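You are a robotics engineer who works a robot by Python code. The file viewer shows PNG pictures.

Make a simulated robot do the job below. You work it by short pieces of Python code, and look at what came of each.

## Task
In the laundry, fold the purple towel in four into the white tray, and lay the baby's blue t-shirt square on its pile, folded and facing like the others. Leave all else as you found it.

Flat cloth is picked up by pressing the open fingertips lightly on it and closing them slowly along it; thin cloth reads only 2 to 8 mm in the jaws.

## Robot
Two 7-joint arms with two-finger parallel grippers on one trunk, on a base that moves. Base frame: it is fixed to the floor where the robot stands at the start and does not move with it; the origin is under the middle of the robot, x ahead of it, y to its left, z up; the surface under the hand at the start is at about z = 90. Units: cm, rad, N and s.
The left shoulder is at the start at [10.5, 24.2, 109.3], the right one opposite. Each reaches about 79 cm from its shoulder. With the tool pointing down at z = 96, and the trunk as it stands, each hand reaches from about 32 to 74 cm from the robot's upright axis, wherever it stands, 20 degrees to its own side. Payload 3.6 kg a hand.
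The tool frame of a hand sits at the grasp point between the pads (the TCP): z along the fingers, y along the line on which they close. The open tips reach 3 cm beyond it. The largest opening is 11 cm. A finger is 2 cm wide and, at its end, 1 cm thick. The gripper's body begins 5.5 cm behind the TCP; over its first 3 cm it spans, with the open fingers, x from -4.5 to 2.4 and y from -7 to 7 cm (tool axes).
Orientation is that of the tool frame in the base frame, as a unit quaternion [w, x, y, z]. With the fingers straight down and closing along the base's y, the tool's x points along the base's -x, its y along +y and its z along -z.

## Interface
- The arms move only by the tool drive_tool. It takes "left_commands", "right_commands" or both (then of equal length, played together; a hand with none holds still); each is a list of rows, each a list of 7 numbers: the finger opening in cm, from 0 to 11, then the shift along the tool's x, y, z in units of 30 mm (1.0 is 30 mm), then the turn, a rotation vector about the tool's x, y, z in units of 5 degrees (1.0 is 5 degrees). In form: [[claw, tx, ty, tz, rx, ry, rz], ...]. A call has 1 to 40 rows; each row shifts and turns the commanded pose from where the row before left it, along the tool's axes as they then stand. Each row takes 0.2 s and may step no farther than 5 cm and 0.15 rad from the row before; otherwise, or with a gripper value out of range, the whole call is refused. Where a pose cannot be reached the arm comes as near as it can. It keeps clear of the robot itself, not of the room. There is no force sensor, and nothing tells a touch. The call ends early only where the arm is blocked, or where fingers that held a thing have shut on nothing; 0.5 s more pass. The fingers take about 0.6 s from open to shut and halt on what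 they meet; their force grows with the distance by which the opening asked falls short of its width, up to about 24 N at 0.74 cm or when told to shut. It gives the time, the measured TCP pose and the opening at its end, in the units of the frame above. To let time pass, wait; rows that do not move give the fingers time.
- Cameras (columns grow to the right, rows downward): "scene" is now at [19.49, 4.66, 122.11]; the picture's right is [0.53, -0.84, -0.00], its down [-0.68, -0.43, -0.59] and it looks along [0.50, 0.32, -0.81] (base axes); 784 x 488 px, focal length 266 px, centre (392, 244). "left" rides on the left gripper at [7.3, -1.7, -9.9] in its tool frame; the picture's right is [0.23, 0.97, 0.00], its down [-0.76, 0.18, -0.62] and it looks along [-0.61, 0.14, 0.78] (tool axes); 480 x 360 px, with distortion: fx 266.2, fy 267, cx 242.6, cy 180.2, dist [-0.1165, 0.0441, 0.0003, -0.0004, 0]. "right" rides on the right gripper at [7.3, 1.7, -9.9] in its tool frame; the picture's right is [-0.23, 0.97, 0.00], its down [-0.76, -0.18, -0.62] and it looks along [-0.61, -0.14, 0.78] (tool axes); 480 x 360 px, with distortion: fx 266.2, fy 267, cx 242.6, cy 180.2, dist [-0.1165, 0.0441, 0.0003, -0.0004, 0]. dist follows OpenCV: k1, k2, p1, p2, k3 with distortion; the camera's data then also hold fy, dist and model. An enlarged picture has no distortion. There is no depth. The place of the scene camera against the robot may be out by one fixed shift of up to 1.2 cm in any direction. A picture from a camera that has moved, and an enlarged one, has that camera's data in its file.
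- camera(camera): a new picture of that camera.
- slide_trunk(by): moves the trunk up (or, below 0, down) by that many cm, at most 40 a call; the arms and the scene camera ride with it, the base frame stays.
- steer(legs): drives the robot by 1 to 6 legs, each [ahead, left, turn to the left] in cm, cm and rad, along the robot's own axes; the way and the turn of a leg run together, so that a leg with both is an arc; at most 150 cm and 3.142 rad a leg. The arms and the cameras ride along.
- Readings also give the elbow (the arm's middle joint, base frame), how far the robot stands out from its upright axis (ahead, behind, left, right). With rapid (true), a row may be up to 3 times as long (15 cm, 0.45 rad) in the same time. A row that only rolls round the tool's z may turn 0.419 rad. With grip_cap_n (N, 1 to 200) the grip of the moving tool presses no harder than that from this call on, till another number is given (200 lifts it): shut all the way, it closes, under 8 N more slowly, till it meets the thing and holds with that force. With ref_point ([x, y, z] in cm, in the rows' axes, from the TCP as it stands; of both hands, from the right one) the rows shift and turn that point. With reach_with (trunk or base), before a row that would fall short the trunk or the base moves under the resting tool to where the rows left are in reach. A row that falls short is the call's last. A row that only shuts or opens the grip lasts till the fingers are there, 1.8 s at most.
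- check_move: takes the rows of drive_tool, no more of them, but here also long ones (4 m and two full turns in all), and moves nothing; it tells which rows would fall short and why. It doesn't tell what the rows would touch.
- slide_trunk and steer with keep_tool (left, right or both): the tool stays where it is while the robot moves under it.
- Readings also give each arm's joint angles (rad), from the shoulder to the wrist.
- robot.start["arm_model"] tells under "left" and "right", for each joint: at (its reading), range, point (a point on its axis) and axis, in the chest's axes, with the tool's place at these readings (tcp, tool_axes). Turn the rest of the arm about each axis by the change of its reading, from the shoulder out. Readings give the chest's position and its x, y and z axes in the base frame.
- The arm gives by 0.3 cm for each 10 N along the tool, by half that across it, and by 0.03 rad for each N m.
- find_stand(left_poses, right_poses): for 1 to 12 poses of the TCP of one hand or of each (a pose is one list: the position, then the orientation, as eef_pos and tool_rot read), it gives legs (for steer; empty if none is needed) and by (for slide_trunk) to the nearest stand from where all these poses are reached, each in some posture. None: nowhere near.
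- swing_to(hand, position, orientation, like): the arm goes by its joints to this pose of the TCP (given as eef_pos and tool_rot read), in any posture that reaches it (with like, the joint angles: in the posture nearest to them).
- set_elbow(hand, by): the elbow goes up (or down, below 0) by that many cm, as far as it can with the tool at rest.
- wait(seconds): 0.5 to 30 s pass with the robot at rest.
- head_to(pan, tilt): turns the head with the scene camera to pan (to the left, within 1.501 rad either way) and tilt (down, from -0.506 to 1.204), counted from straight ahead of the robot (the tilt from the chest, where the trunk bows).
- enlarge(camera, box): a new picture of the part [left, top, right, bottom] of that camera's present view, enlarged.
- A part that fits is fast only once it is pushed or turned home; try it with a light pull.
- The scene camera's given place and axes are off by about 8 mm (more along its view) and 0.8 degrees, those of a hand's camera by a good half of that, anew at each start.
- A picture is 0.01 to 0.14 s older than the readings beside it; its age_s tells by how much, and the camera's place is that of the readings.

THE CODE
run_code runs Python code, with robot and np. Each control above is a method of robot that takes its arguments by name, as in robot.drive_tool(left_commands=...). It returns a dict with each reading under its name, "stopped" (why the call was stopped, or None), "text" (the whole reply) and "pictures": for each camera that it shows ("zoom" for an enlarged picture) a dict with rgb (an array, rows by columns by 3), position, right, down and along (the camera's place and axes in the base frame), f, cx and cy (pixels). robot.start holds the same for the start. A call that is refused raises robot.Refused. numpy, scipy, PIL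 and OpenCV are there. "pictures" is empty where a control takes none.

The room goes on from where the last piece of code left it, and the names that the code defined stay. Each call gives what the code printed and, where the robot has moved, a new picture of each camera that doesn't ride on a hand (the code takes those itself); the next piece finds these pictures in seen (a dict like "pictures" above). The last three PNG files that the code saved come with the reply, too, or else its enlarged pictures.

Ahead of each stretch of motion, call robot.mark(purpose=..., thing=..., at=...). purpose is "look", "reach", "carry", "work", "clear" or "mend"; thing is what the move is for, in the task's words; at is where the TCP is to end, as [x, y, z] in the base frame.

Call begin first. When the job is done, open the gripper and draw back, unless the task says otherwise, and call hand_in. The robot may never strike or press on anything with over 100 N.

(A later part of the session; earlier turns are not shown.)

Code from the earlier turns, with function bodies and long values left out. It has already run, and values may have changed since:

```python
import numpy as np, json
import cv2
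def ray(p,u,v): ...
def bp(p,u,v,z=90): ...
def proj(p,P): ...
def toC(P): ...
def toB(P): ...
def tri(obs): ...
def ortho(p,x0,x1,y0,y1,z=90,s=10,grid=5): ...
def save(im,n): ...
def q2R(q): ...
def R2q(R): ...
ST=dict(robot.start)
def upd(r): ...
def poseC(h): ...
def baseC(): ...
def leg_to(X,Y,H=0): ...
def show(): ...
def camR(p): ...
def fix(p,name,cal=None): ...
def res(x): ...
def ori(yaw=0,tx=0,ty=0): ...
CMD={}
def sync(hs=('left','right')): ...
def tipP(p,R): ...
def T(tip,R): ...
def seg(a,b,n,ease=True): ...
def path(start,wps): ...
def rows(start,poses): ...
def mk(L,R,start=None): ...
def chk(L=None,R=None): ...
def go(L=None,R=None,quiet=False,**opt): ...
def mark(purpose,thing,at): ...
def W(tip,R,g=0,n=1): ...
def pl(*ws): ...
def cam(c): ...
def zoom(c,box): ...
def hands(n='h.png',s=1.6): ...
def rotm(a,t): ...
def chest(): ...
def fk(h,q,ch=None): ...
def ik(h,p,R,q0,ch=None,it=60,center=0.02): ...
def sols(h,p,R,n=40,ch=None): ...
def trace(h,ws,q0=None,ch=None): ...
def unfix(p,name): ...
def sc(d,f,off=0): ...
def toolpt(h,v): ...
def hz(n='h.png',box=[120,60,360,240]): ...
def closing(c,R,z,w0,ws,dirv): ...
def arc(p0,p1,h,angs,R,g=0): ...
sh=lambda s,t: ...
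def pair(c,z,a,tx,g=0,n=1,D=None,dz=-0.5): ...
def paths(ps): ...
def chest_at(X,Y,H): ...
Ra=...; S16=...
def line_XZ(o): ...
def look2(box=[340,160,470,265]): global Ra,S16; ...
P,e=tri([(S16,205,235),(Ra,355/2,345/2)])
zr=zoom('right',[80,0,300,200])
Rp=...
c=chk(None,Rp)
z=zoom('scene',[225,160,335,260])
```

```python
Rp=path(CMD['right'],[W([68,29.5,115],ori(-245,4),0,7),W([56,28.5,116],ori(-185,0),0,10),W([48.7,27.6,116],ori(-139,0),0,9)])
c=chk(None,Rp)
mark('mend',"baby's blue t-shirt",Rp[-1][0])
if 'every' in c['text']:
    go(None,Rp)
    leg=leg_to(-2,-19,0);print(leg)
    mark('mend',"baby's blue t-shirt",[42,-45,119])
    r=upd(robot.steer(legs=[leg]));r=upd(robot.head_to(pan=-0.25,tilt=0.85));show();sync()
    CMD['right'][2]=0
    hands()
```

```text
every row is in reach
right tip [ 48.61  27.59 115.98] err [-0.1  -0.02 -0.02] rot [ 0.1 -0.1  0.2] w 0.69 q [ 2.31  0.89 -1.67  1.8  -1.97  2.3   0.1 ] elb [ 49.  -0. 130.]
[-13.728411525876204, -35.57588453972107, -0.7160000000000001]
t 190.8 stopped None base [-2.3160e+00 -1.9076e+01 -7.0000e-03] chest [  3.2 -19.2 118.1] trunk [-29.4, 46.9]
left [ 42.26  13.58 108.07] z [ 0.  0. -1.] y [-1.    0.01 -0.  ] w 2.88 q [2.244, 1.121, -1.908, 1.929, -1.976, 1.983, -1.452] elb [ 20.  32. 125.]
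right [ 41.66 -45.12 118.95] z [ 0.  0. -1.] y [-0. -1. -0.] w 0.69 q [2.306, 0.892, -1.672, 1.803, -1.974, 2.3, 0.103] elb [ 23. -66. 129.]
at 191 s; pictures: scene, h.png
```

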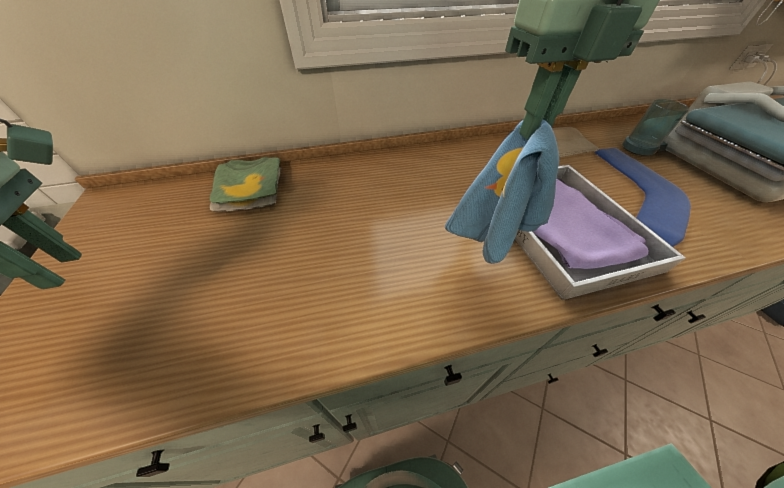

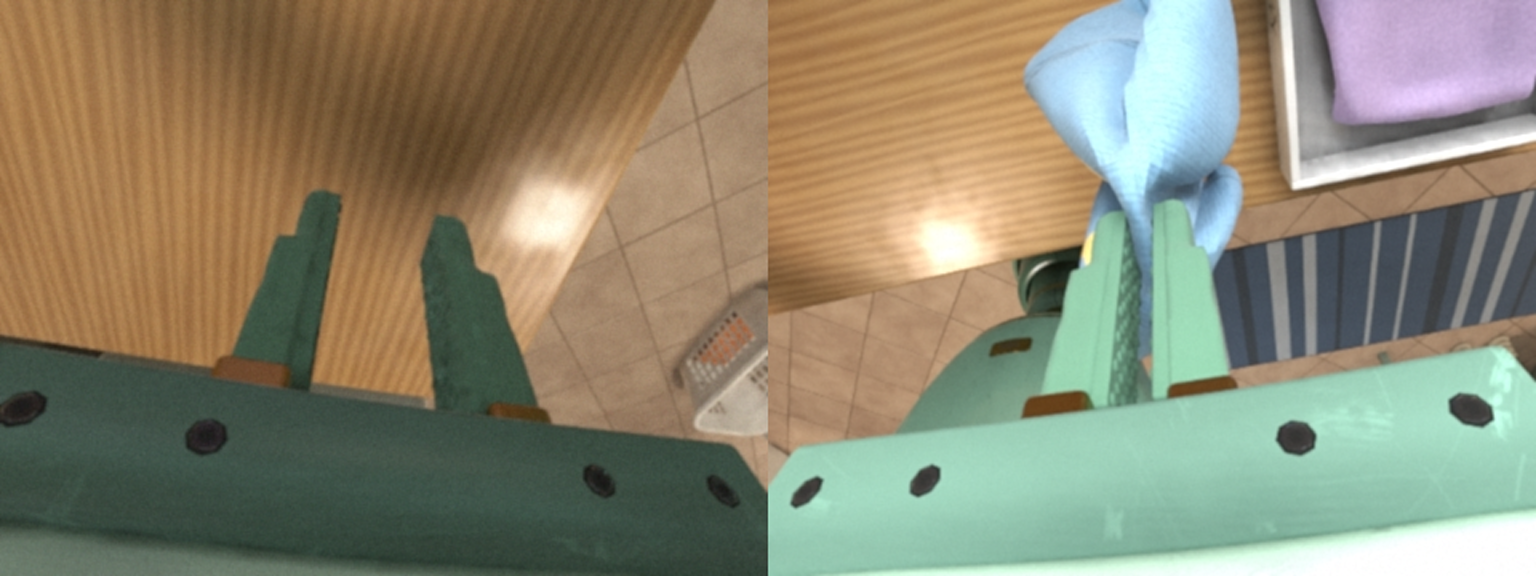

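```python
Xs=42
Rp=path(CMD['right'],[W([Xs,-46.5,111.8],ori(-180,0,0),0,4),W([Xs,-41,109.3],ori(-180,0,-3),0,5),W([Xs,-35,105.8],ori(-180,0,-8),0,5),W([Xs,-29,101.3],ori(-180,0,-15),0,5),W([Xs,-23,96.5],ori(-180,0,-24),0,5),W([Xs,-18,93.2],ori(-180,0,-30),0,5)])
c=chk(None,Rp)
mark('mend',"baby's blue t-shirt",Rp[-1][0])
if 'every' in c['text']:
    go(None,Rp);hands()
    S17=zoom('scene',[290,170,550,345]);save(S17['rgb'],'z1.png')
```

```text
every row is in reach
right tip [ 42.   -18.08  93.19] err [-0.   -0.09 -0.01] rot [ 0.2 -0.2 -0.1] w 0.69 q [ 1.86 -0.22 -1.93  1.25 -2.17  2.19  0.64] elb [ 35. -34. 121.]
at 200 s; pictures: scene, h.png, z1.png
```

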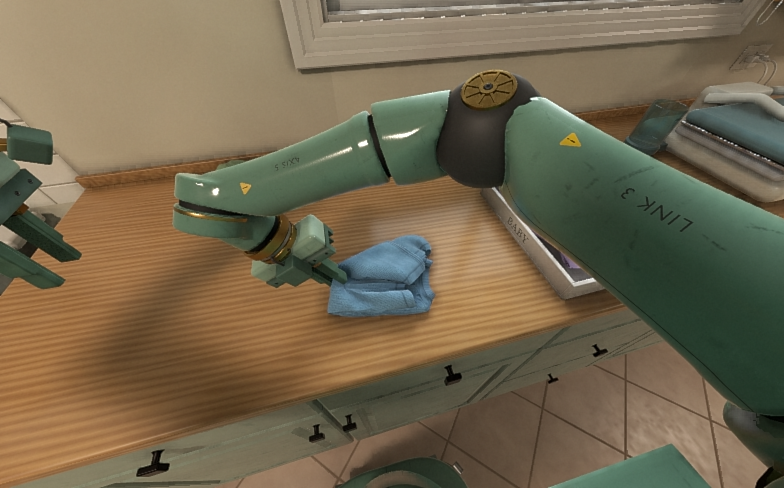

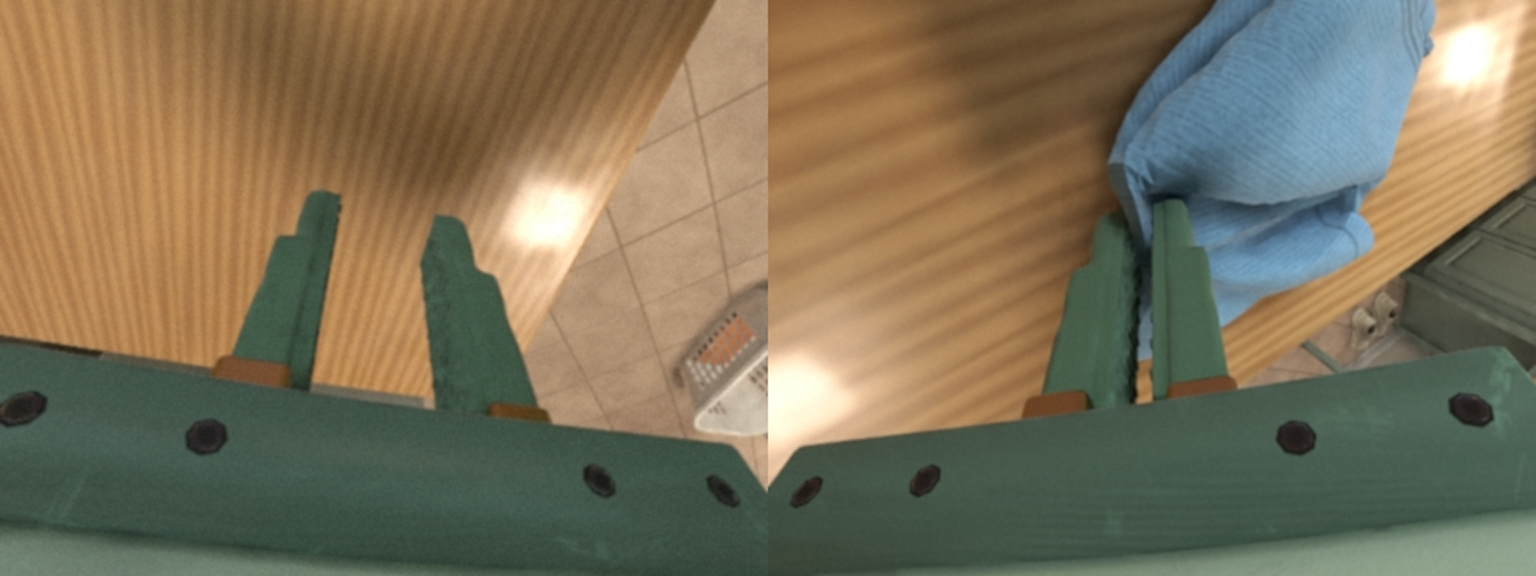

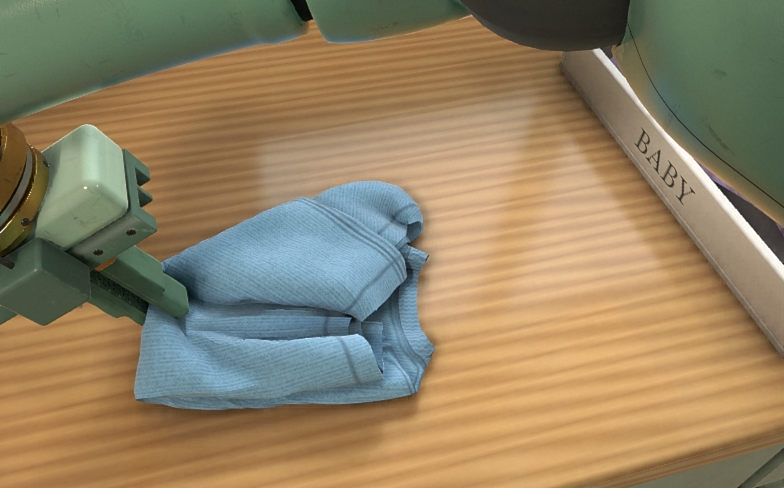

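```python
Rp=path(CMD['right'],[W([Xs,-17.7,93.6],ori(-180,0,-28),2.6,3),W([Xs,-16,97.5],ori(-180,0,-18),3.2,4),W([Xs,-24,103],ori(-180,0,0),4,5),W([Xs+1,-36,104],ori(-180,0,0),4,5)])
c=chk(None,Rp)
mark('clear',"baby's blue t-shirt",Rp[-1][0])
if 'every' in c['text']:
    go(None,Rp);La,Ra=hands()
    S17=zoom('scene',[300,215,470,335]);save(S17['rgb'],'z1.png')
    save(ortho(S17,30,62,-42,-10,z=92,s=25,grid=2),'o1.png')
```

```text
every row is in reach
right tip [ 42.98 -36.08 103.99] err [-0.02 -0.08 -0.01] rot [ 0.   0.  -0.2] w 3.89 q [ 1.92  0.71 -1.55  1.91 -2.06  2.04  0.52] elb [ 30. -62. 123.]
at 204 s; pictures: scene, h.png, z1.png, o1.png
```

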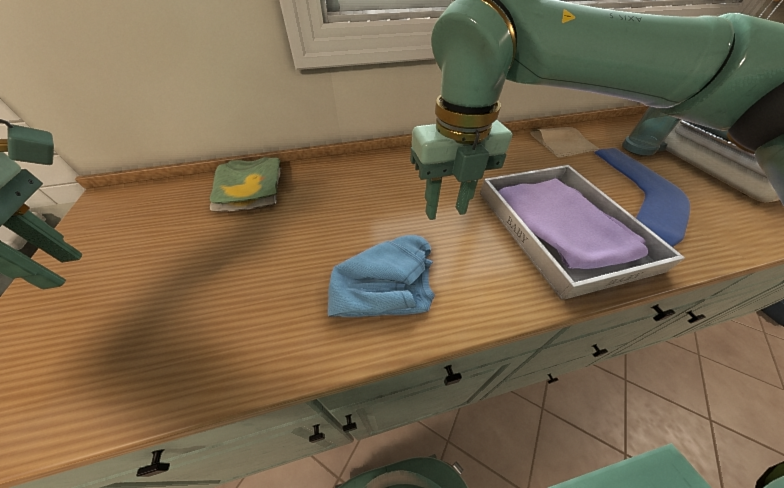

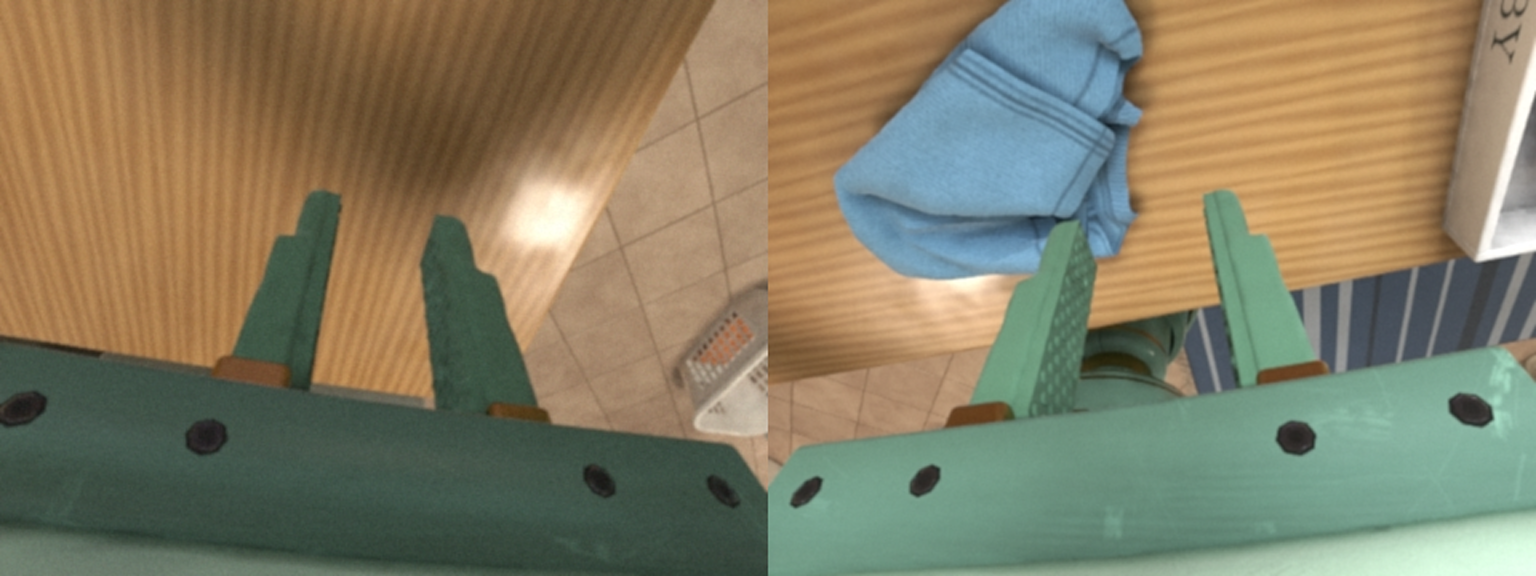

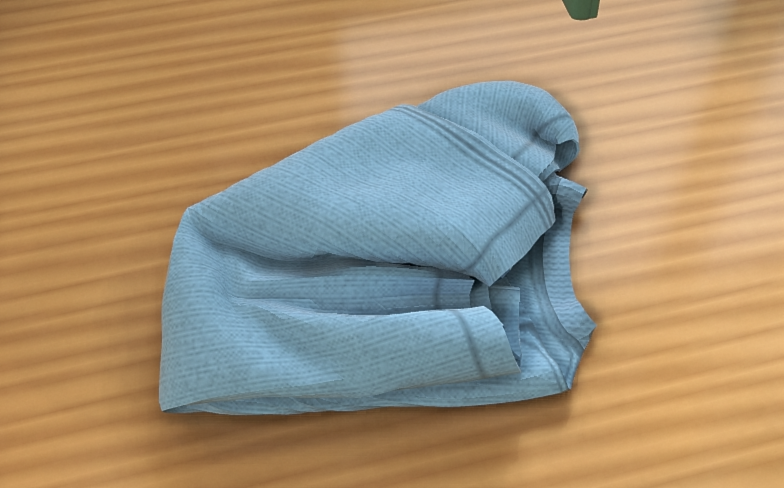

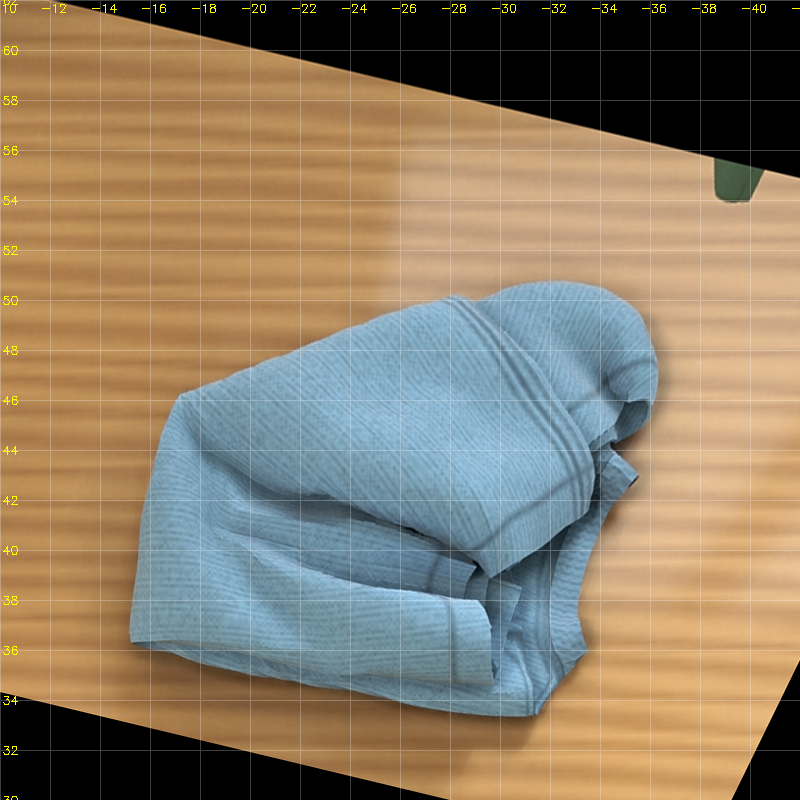

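```python
Lp=path(CMD['left'],[W([39,-8,104],ori(90,0,8),5,9),W([36.3,-27.3,98.5],ori(90,0,20),5.5,10)])
Rp=path(CMD['right'],[W([53,-48,106],ori(-130),4,9),W([58,-52,106],ori(-90),4,10)])
c=chk(Lp,Rp)
mark('mend',"baby's blue t-shirt",Lp[-1][0])
Ra0=Ra
if 'every' in c['text']:
    go(Lp,Rp);La,Ra=hands()
    zl=zoom('left',[100,20,380,230]);save(cv2.resize(zl['rgb'],None,fx=2,fy=2,interpolation=cv2.INTER_CUBIC),'l.png')
for n,a,b in[('seamfar',(403,104),(967,50)),('hemcorner',(545,183),(1115,131)),('neckN',(594,325),(1137,216))]:
    P,e=tri([(S17,*a),(Ra0,(b[0]-768)/1.6,b[1]/1.6)]);print(n,toC(P).round(1),e)
```

```text
every row is in reach
left tip [ 36.3  -27.32  98.45] err [ 0.01 -0.02 -0.05] rot [0.  0.1 0. ] w 5.36 q [ 2.01 -0.29 -1.82  1.35 -1.91  2.05 -0.7 ] elb [ 33.  -7. 125.]
right tip [ 58.   -52.09 105.97] err [ 0.02 -0.09 -0.03] rot [-0.   0.3 -0.1] w 3.89 q [ 2.07  0.64 -1.9   1.06 -1.91  1.97 -1.84] elb [ 30. -60. 126.]
seamfar [ 49.2 -28.   93.3] [array([-3.4, -1.8]), array([2.4, 0.6])]
hemcorner [ 43.3 -33.7  92.6] [array([3.1, 0.6]), array([-1.6, -0.3])]
neckN [ 36.6 -33.5  91. ] [array([-5.3, -0.8]), array([2. , 0.4])]
at 209 s; pictures: scene, h.png, l.png
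```

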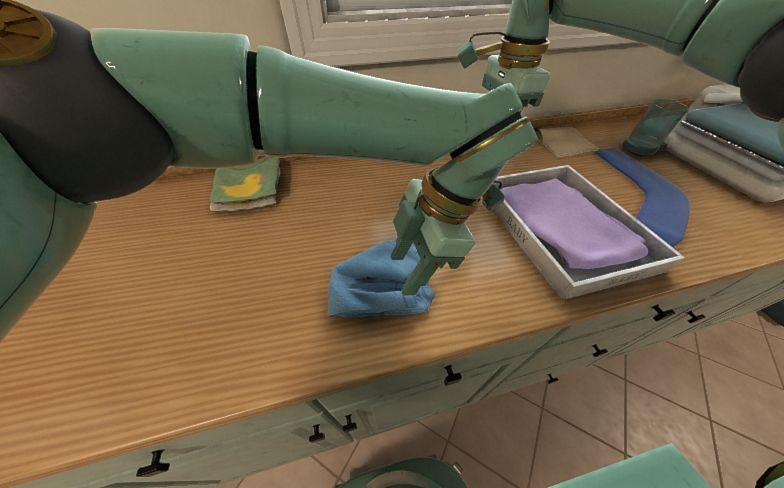

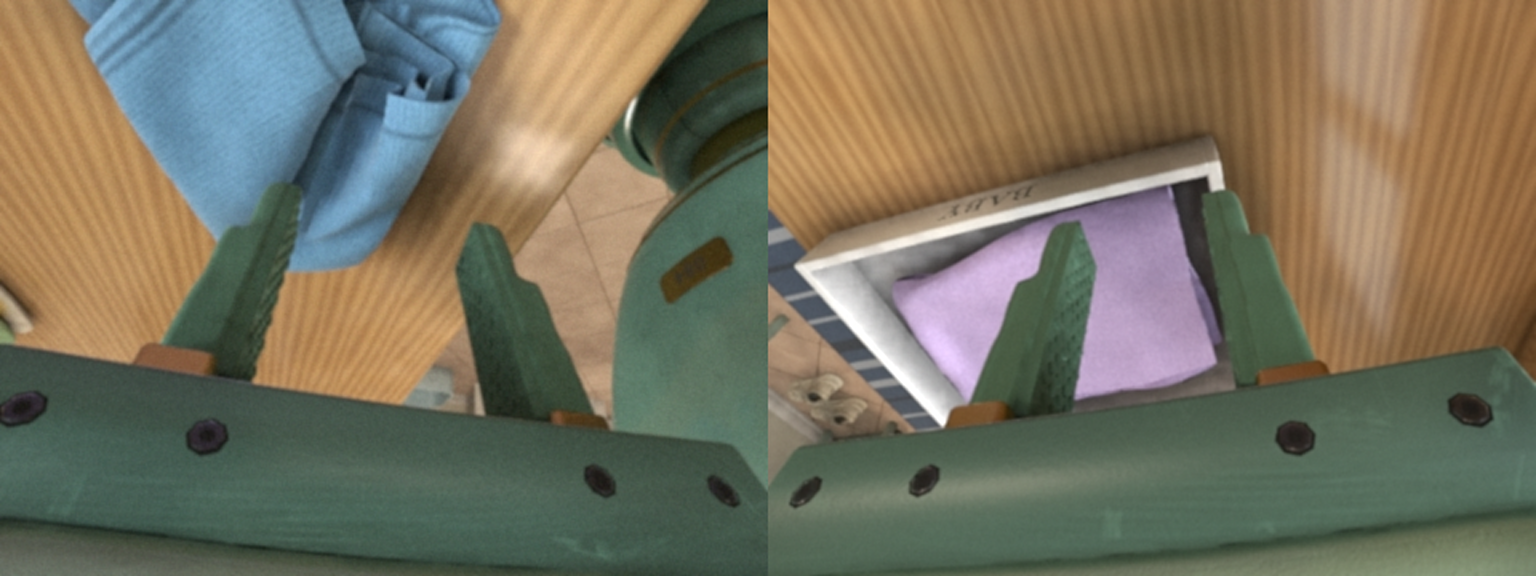

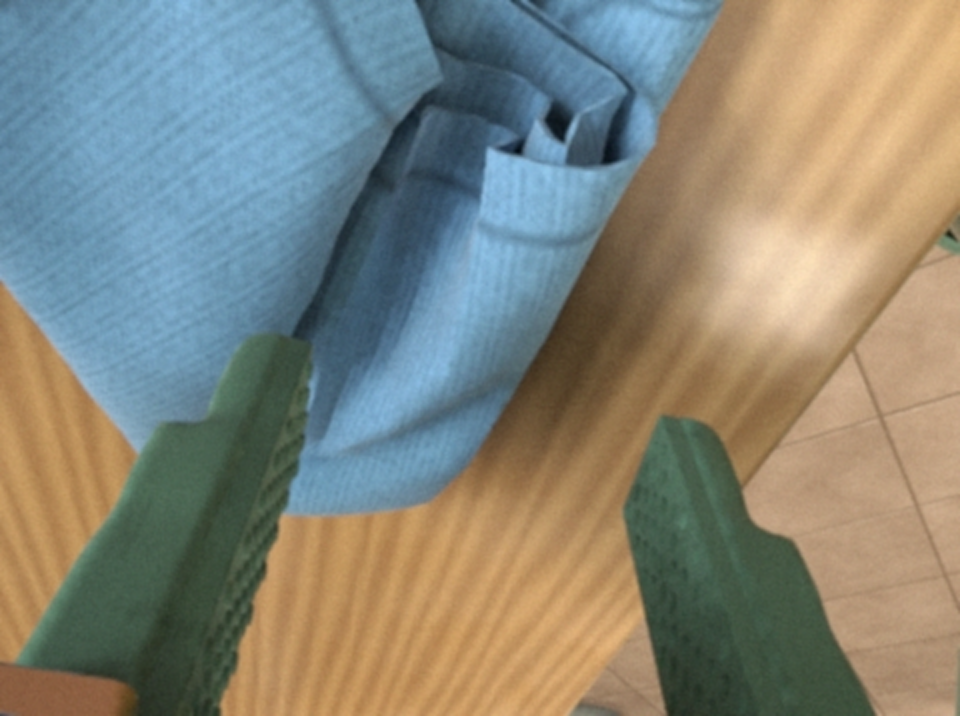

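```python
for n,a,b in[('crest',(485,306),(487,148)),('nearbottom',(519,376),(655,148)),('valleyfront',(472,280),(425,107)),('farpart',(487,285),(441,78)),('flap',(520,287),(515,0))]:
    P,e=tri([(S17,*a),(zl,b[0]/2,b[1]/2)]);print(n,toC(P).round(1),e)
```

```text
crest [ 37.1 -28.8  93.6] [array([-1.8, -1.7]), array([ 2.4, -1.4])]
nearbottom [ 34.  -29.3  93.1] [array([-2.7, -2. ]), array([ 3.3, -1.9])]
valleyfront [ 38.5 -28.8  93.2] [array([2., 2.]), array([-2.9,  1.7])]
farpart [ 38.3 -29.3  93. ] [array([1., 1.]), array([-1.5,  0.9])]
flap [ 37.5 -30.8  93.2] [array([6.4, 5. ]), array([-9. ,  6.1])]
at 209 s; pictures: none, as the robot has not moved
```

```python
A=ori(90,-5,20)
Lp=path(CMD['left'],[W([35.5,-27.2,94.5],A,5.2,3),W([35.5,-27.0,91.85],A,5.2,4)])
mark('mend',"baby's blue t-shirt",Lp[-1][0])
go(Lp,None)
zl=zoom('left',[100,20,380,230]);save(cv2.resize(zl['rgb'],None,fx=2,fy=2,interpolation=cv2.INTER_CUBIC),'l0.png')
```

```text
left tip [ 35.55 -27.07  91.89] err [ 0.03 -0.08  0.04] rot [ 0.1 -0.2 -0.1] w 5.36 q [ 1.85 -0.3  -1.89  1.31 -1.92  1.97 -0.67] elb [ 34.  -7. 121.]
at 211 s; pictures: scene, l0.png
```

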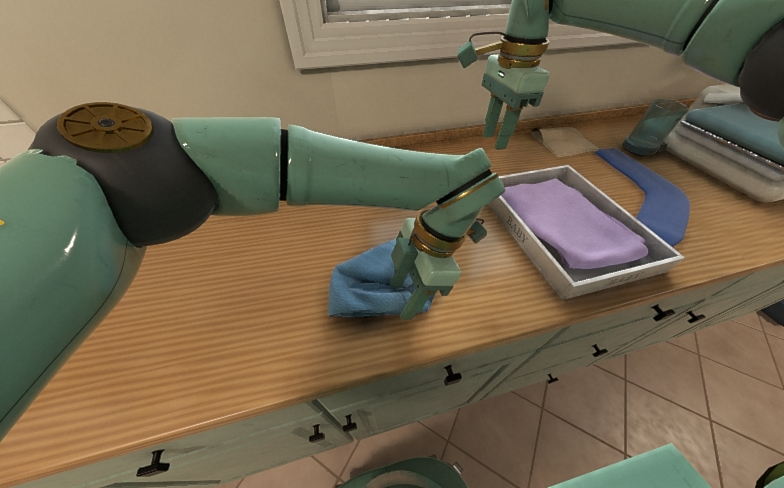

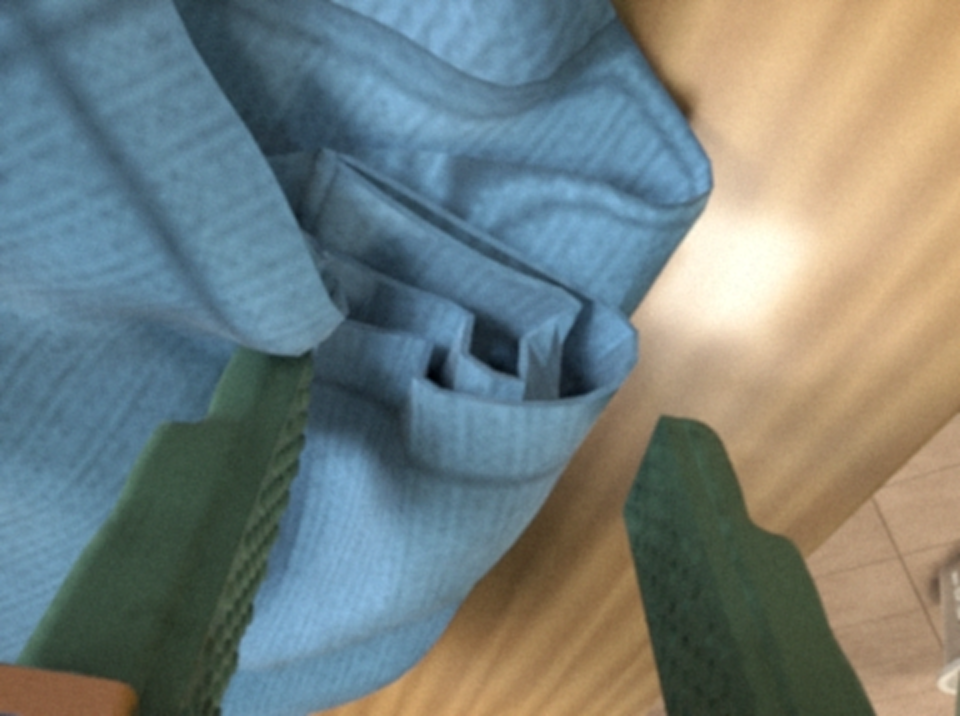

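```python
ws=[4.6,3.9,3.2,2.5,1.8,1.1,0.5,0,0]
Lp=[list(W([35.5+(5.3-w)/2*0.6,-27.0,91.85-(5.3-w)/2*0.08],A,w)[:3]) for w in ws]
mark('mend',"baby's blue t-shirt",Lp[-1][0])
go(Lp,None)
zl=zoom('left',[100,20,380,230]);save(cv2.resize(zl['rgb'],None,fx=2,fy=2,interpolation=cv2.INTER_CUBIC),'l0.png')
if ST['left_grip_width']>0.25:
    aL=([37.1,-27,91.7],[37.5,-5,91.5]);angs=[6,17,29,41,53,65,77,88]
    Lp=arc(*aL,9.0,angs,[ori(90,-5+5*a/90,20-a/170*65) for a in angs])
    mark('mend',"baby's blue t-shirt",Lp[-1][0]);go(Lp,None)
    z=zoom('scene',[280,190,480,335]);save(z['rgb'],'z1.png');hands()
```

```text
left tip [ 37.06 -27.09  91.59] err [-0.03 -0.1  -0.06] rot [ 0.2 -0.1 -0.1] w 0.51 q [ 1.85 -0.31 -1.92  1.24 -1.91  1.97 -0.73] elb [ 34.  -7. 121.]
left tip [ 37.24 -16.48 100.6 ] err [-0.06 -0.08 -0.  ] rot [-0.3 -0.3 -0.1] w 0.51 q [ 1.81  0.51 -1.52  2.06 -1.96  1.64 -0.51] elb [ 34.  18. 120.]
at 216 s; pictures: scene, l0.png, z1.png, h.png
```

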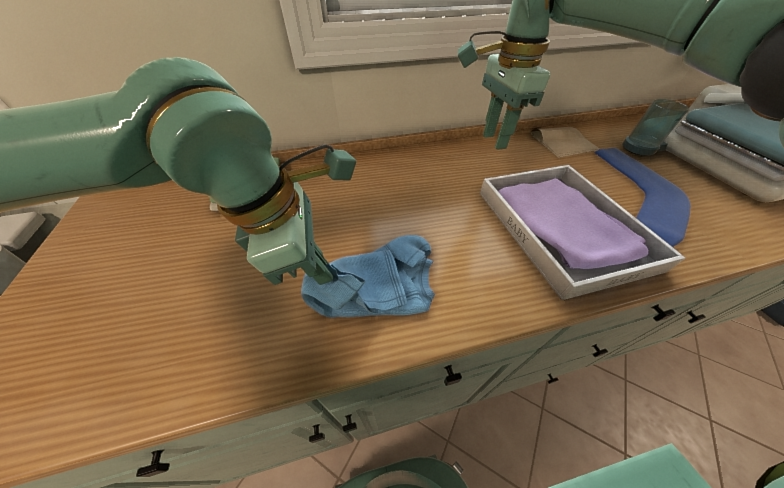

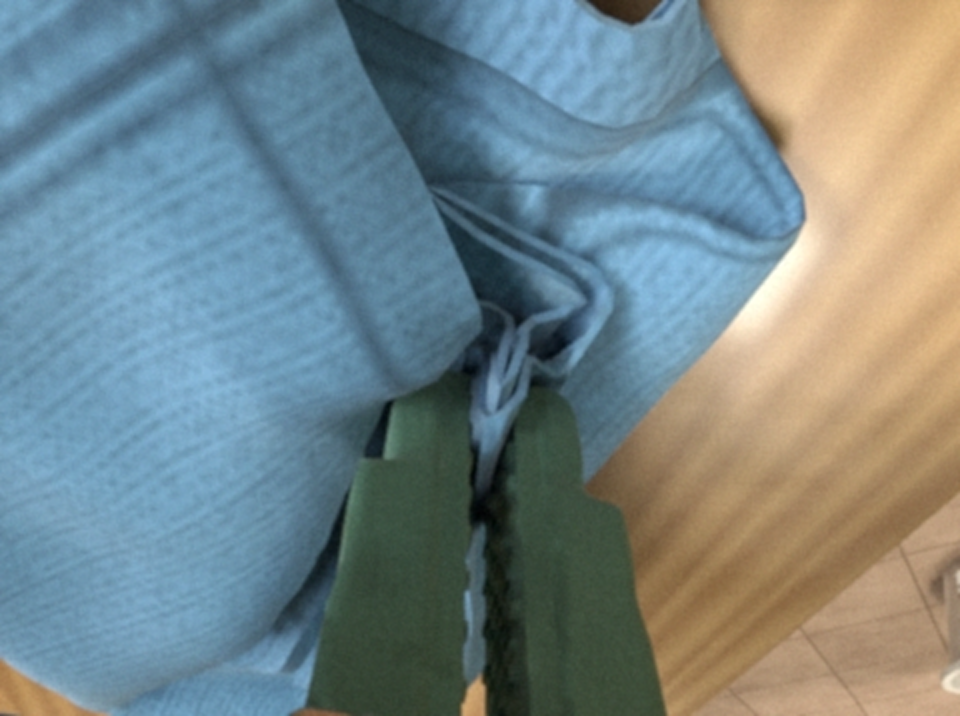

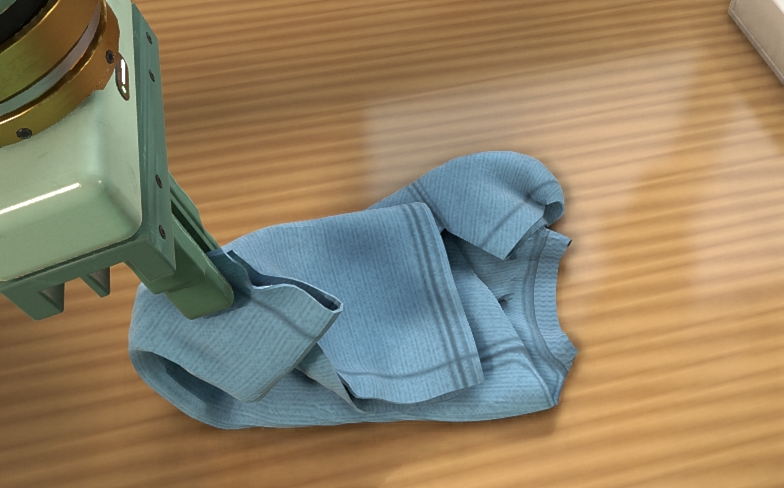

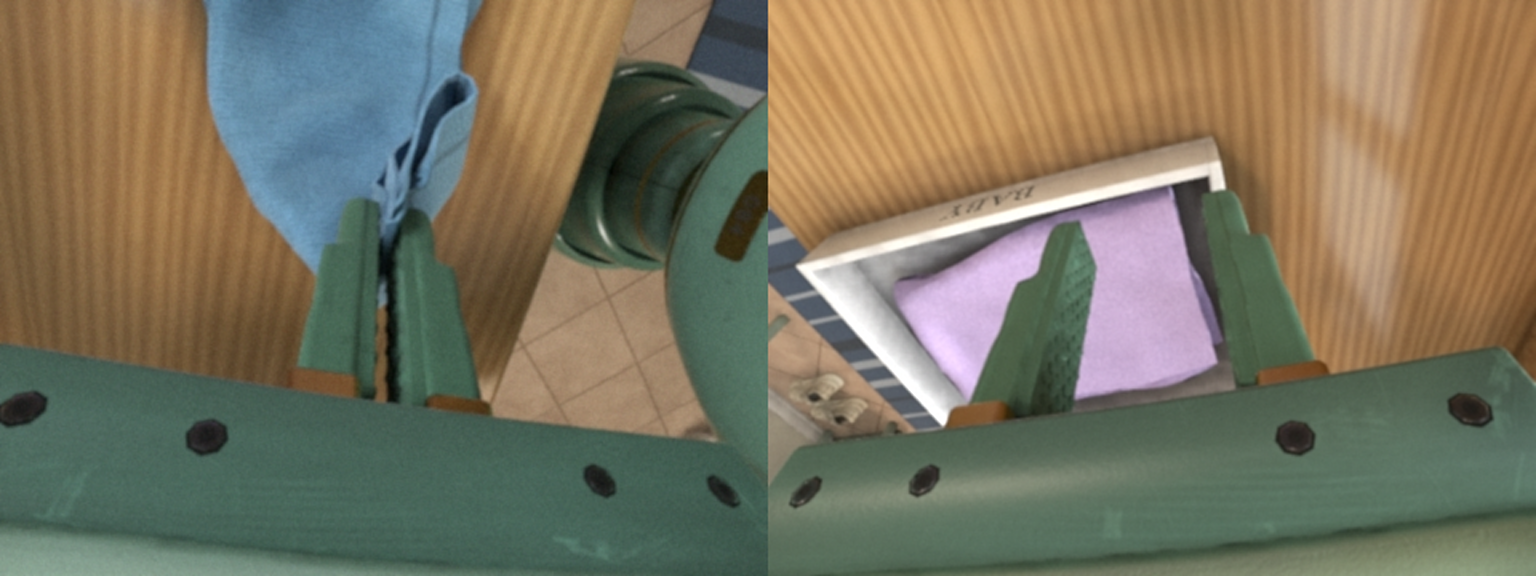

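```python
Lp=path(CMD['left'],[W([39,-11,103],ori(150,0,-15),0,9),W([38.5,-6.5,103],ori(215,0,-18),0,9),W([37.5,-3.5,101],ori(270,0,-20),0,9)])
Rp=path(CMD['right'],[W([50,-45,105],ori(-90),4,9),W([40,-35,102],ori(-90),4,9),W([35.3,-30,98],ori(-90),4,9)])
c=chk(Lp,Rp)
mark('mend',"baby's blue t-shirt",Lp[-1][0])
if 'every' in c['text']:
    go(Lp,Rp);La,Ra=hands()
    S18=zoom('scene',[220,190,480,355]);save(S18['rgb'],'z1.png')
```

```text
every row is in reach
left tip [ 37.43  -3.53 101.01] err [-0.07 -0.05  0.01] rot [ 0.3 -0.1 -0.1] w 0.48 q [ 1.46  0.96 -1.12  2.2  -2.02  1.84  2.22] elb [ 25.  29. 114.]
right tip [ 35.21 -30.03  98.04] err [-0.08 -0.04  0.04] rot [ 0.1  0.1 -0.1] w 3.89 q [ 1.89  0.6  -1.67  2.17 -2.02  1.79 -0.57] elb [ 32. -59. 122.]
at 221 s; pictures: scene, h.png, z1.png
```

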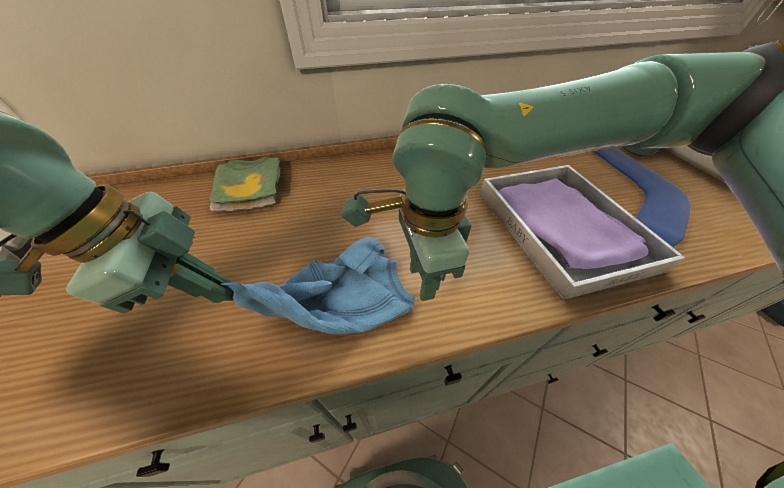

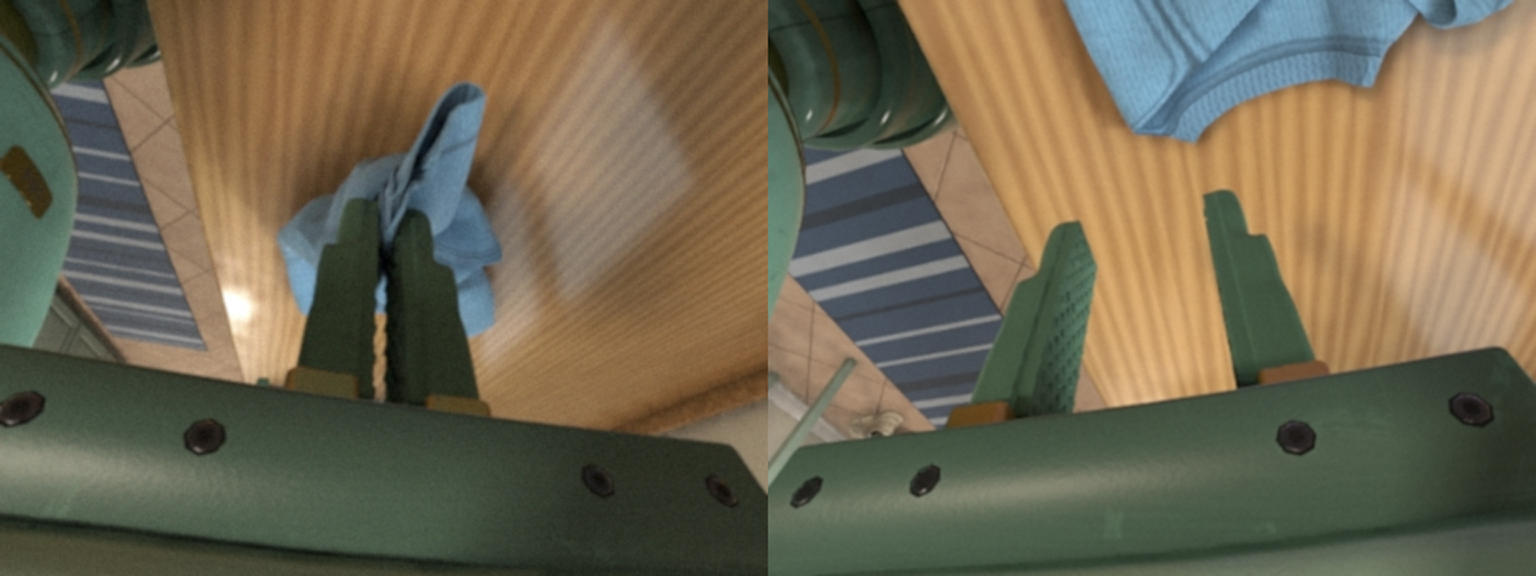

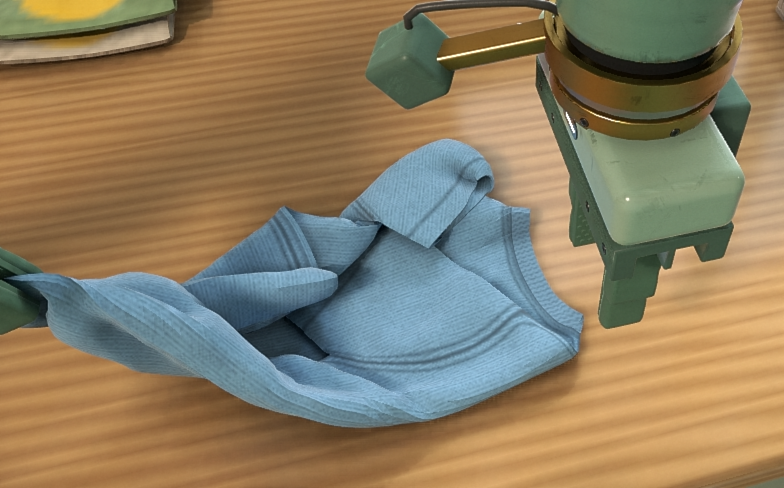

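```python
for n,a,b in[('corner',(579,350),(1135,133)),('neckN',(584,316),(1195,142)),('neckF',(530,208),(1373,86))]:
    P,e=tri([(S18,*a),(Ra,(b[0]-768)/1.6,b[1]/1.6)]);print(n,toC(P).round(1),e)
print(toC(bp(Ra,(1135-768)/1.6,133/1.6,91.3)).round(1),toC(bp(Ra,(1100-768)/1.6,70/1.6,91.3)).round(1),toC(bp(Ra,(1067-768)/1.6,0,91.3)).round(1))
save(ortho(S18,26,56,-34,-4,z=91.4,s=25,grid=2),'o1.png')
```

```text
corner [ 34.7 -29.   91.3] [array([-3.6,  1.9]), array([1.2, 3. ])]
neckN [ 37.3 -30.3  90.2] [array([-1.4,  0.9]), array([0.5, 1.2])]
neckF [ 45.8 -29.1  90.7] [array([ 0., -0.]), array([-0., -0.])]
[ 34.7 -28.7  91.3] [ 33.9 -25.7  91.3] [ 33.4 -22.9  91.3]
at 221 s; pictures: o1.png
```

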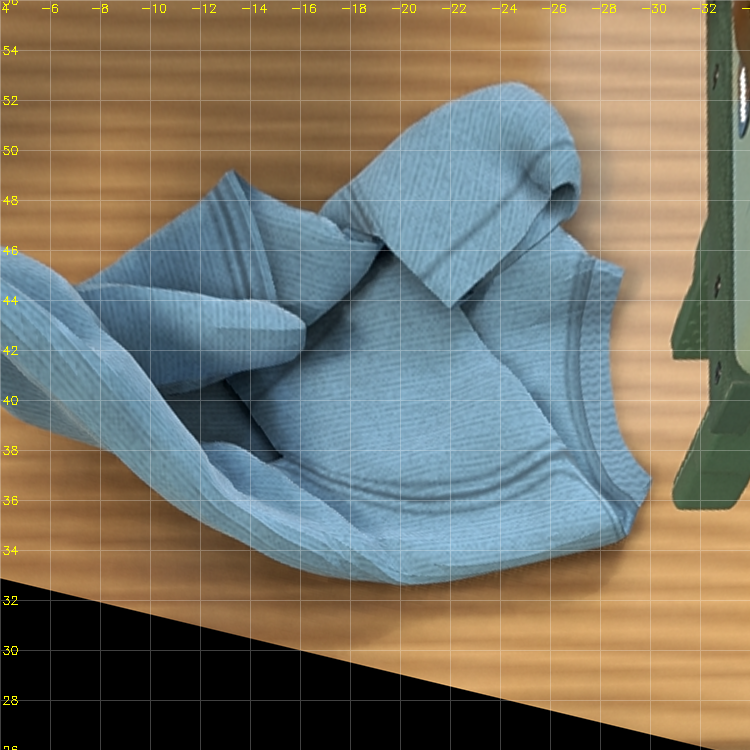

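```python
B=ori(-90+12,2);gr=np.array([35.5,-24.9]);u=np.array([np.cos(np.radians(12)),np.sin(np.radians(12))])
Rp=path(CMD['right'],[W([*(gr+[0,-0.5]),94],B,4.2,4),W([*gr,90.5],B,4.2,4)])
mark('mend',"baby's blue t-shirt",Rp[-1][0])
go(None,Rp)
go(None,closing(gr,B,90.42,4.2,[3.7,3.2,2.7,2.2,1.7,1.2,0.6,0,0],u*0.7))
hz()
z=zoom('scene',[300,220,460,345]);save(z['rgb'],'z1.png')
```

```text
right tip [ 35.44 -24.9   90.58] err [-0.06 -0.01  0.08] rot [ 0.1  0.1 -0. ] w 4.19 q [ 1.76  0.41 -1.79  2.09 -2.17  1.65 -0.6 ] elb [ 35. -53. 118.]
right tip [ 36.77 -24.65  90.53] err [-0.16 -0.06  0.11] rot [ 0.1  0.1 -0. ] w 0.69 q [ 1.76  0.4  -1.79  2.03 -2.16  1.64 -0.64] elb [ 35. -53. 118.]
at 225 s; pictures: scene, h.png, z1.png
```

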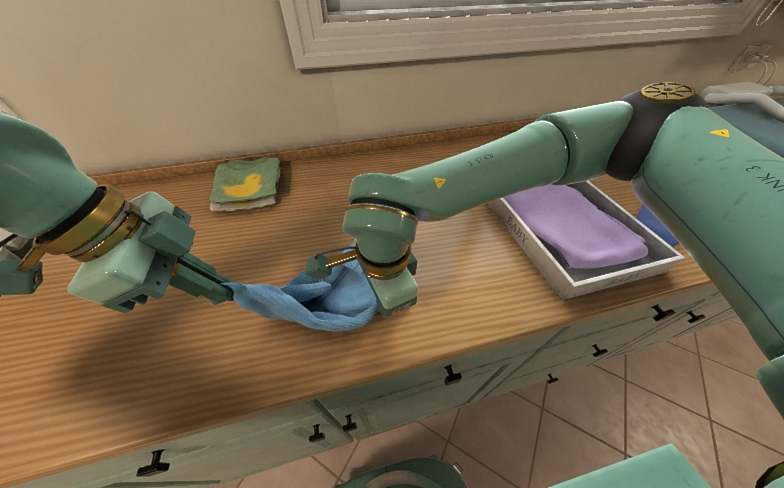

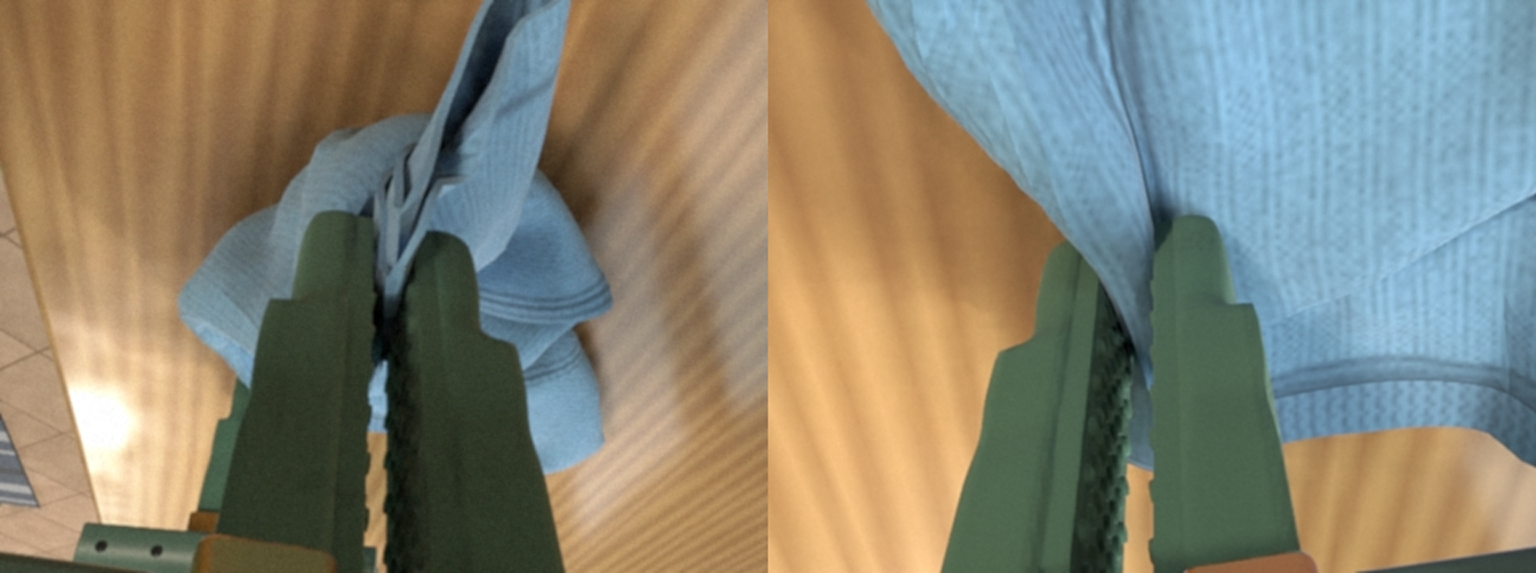

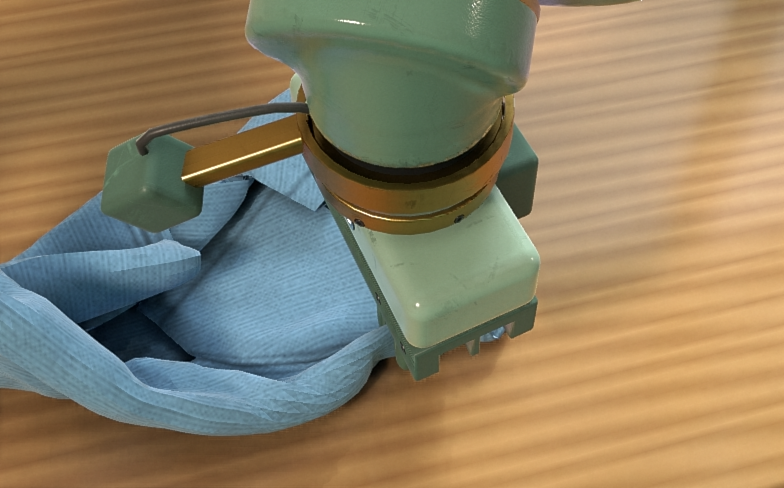

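```python
def pair2(X,z,tx,D=27.3,g=0,n=1,Yc=-19,dx=1.6,ty=-18):
    return W([X+dx/2,Yc+D/2,z-0.4],ori(270,tx,ty),g,n),W([X-dx/2,Yc-D/2,z],ori(-90,tx),g,n)
Lp=path(CMD['left'],[W([38,-3.5,102],ori(270,0,-20),0,4),W([42,-4.3,108],ori(270,3,-19),0,7),pair2(52,117,9,27,0,8)[0],pair2(61,121.5,17,27.3,0,7)[0]])
Rp=path(CMD['right'],[W([37,-25.5,95],ori(-82,2),0,4),W([41,-30,107],ori(-88,3),0,7),pair2(52,117,9,27,0,8)[1],pair2(61,121.5,17,27.3,0,7)[1]])
c=chk(Lp,Rp)
mark('mend',"baby's blue t-shirt",Rp[-1][0])
if 'every' in c['text']:
    go(Lp,Rp);La,Ra=hands()
    S18=zoom('scene',[170,0,470,260]);save(S18['rgb'],'z1.png')
```

```text
every row is in reach
left tip [ 61.79  -5.55 121.06] err [-0.   -0.21 -0.03] rot [0.1 0.3 0. ] w 0.48 q [ 2.03  0.4  -1.3   1.   -2.12  2.    1.58] elb [ 33.  14. 128.]
right tip [ 60.19 -32.69 121.46] err [ 0.01 -0.05 -0.04] rot [0.1 0.3 0.2] w 0.67 q [ 2.28  0.26 -1.77  0.97 -1.93  1.97 -1.53] elb [ 31. -49. 134.]
at 231 s; pictures: scene, h.png, z1.png
```

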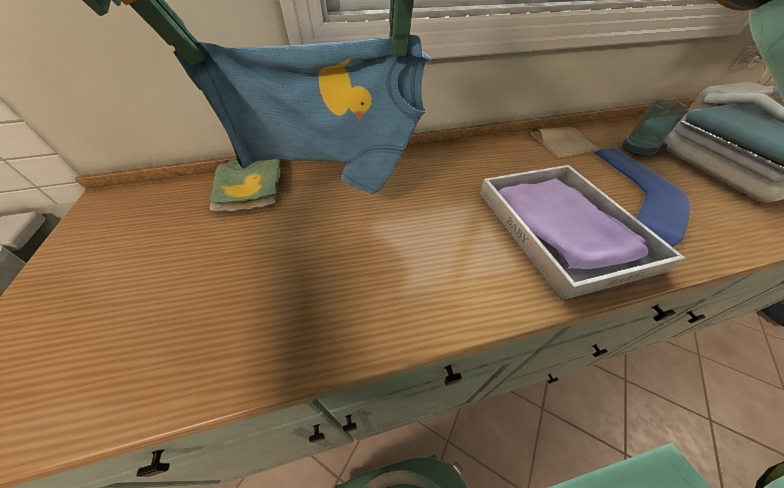

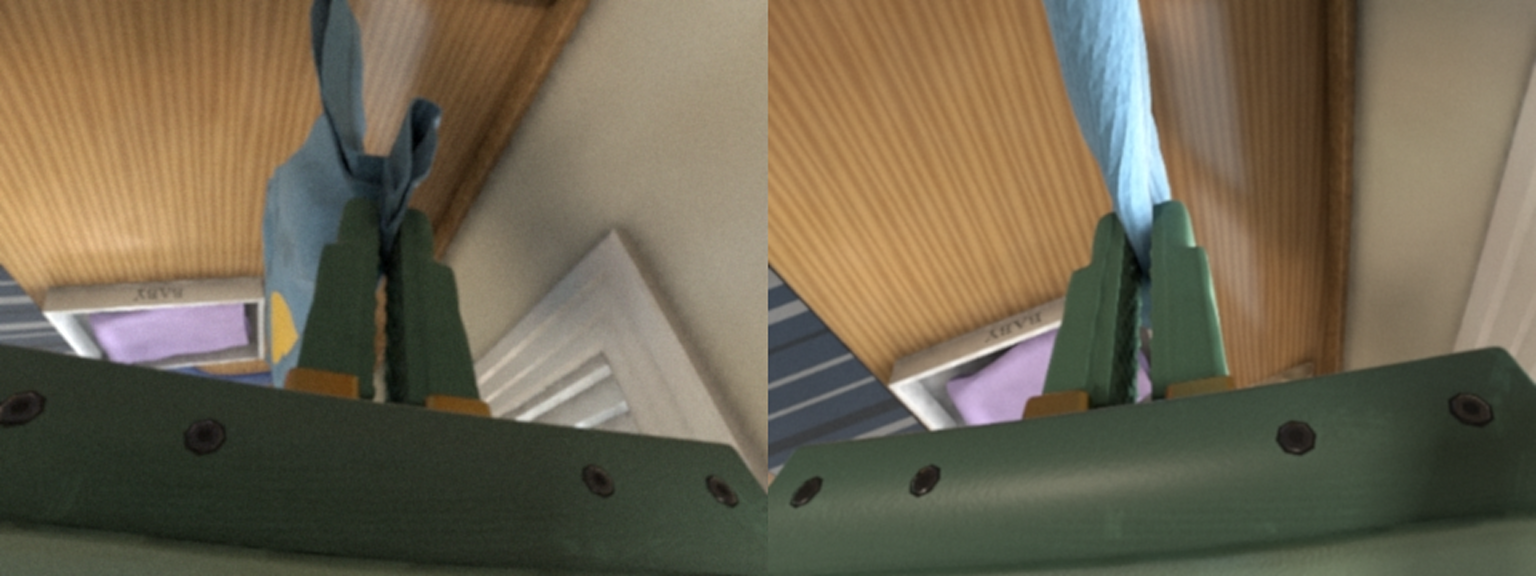

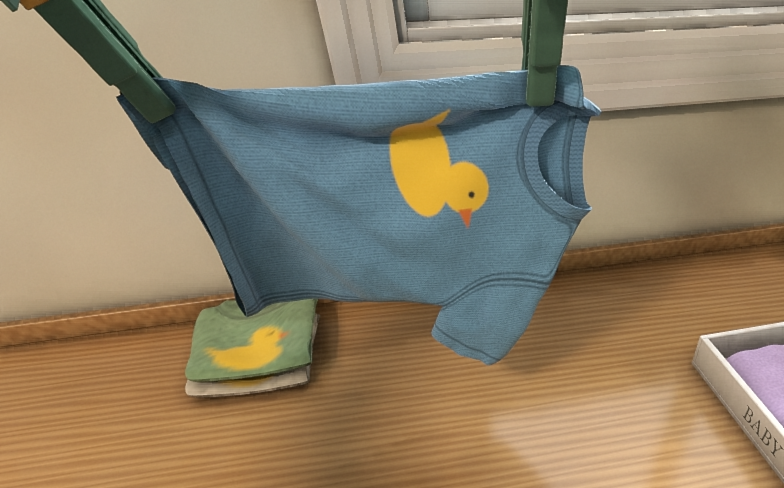

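```python
kw=dict(D=28.2,ty=-10,dx=1.8)
Lp,Rp=paths([pair2(64.5,119.8,24,n=5,**kw),pair2(59,117.3,21,n=5,**kw),pair2(51,111.5,18,n=6,**kw),pair2(43,103.5,16,n=6,**kw),pair2(37,96.3,13,n=5,**kw),pair2(33,92.4,8,n=6,**kw)])
c=chk(Lp,Rp)
mark('mend',"baby's blue t-shirt",Rp[-1][0])
if 'every' in c['text']:
    go(Lp,Rp);La,Ra=hands()
    S18=zoom('scene',[220,190,480,360]);save(S18['rgb'],'z1.png')
    save(ortho(S18,26,64,-42,2,z=91.2,s=22),'o1.png')
```

```text
every row is in reach
left tip [33.85 -5.02 92.07] err [-0.06 -0.13  0.06] rot [ 0.  -0.1 -0.1] w 0.48 q [ 1.39  0.89 -1.39  2.43 -2.46  1.8   2.52] elb [ 26.  27. 111.]
right tip [ 31.96 -33.12  92.39] err [-0.15 -0.03 -0.01] rot [ 0.2 -0.2  0. ] w 0.67 q [ 1.82  0.71 -1.81  2.44 -2.33  1.71 -0.34] elb [ 30. -62. 119.]
at 240 s; pictures: scene, h.png, z1.png, o1.png
```

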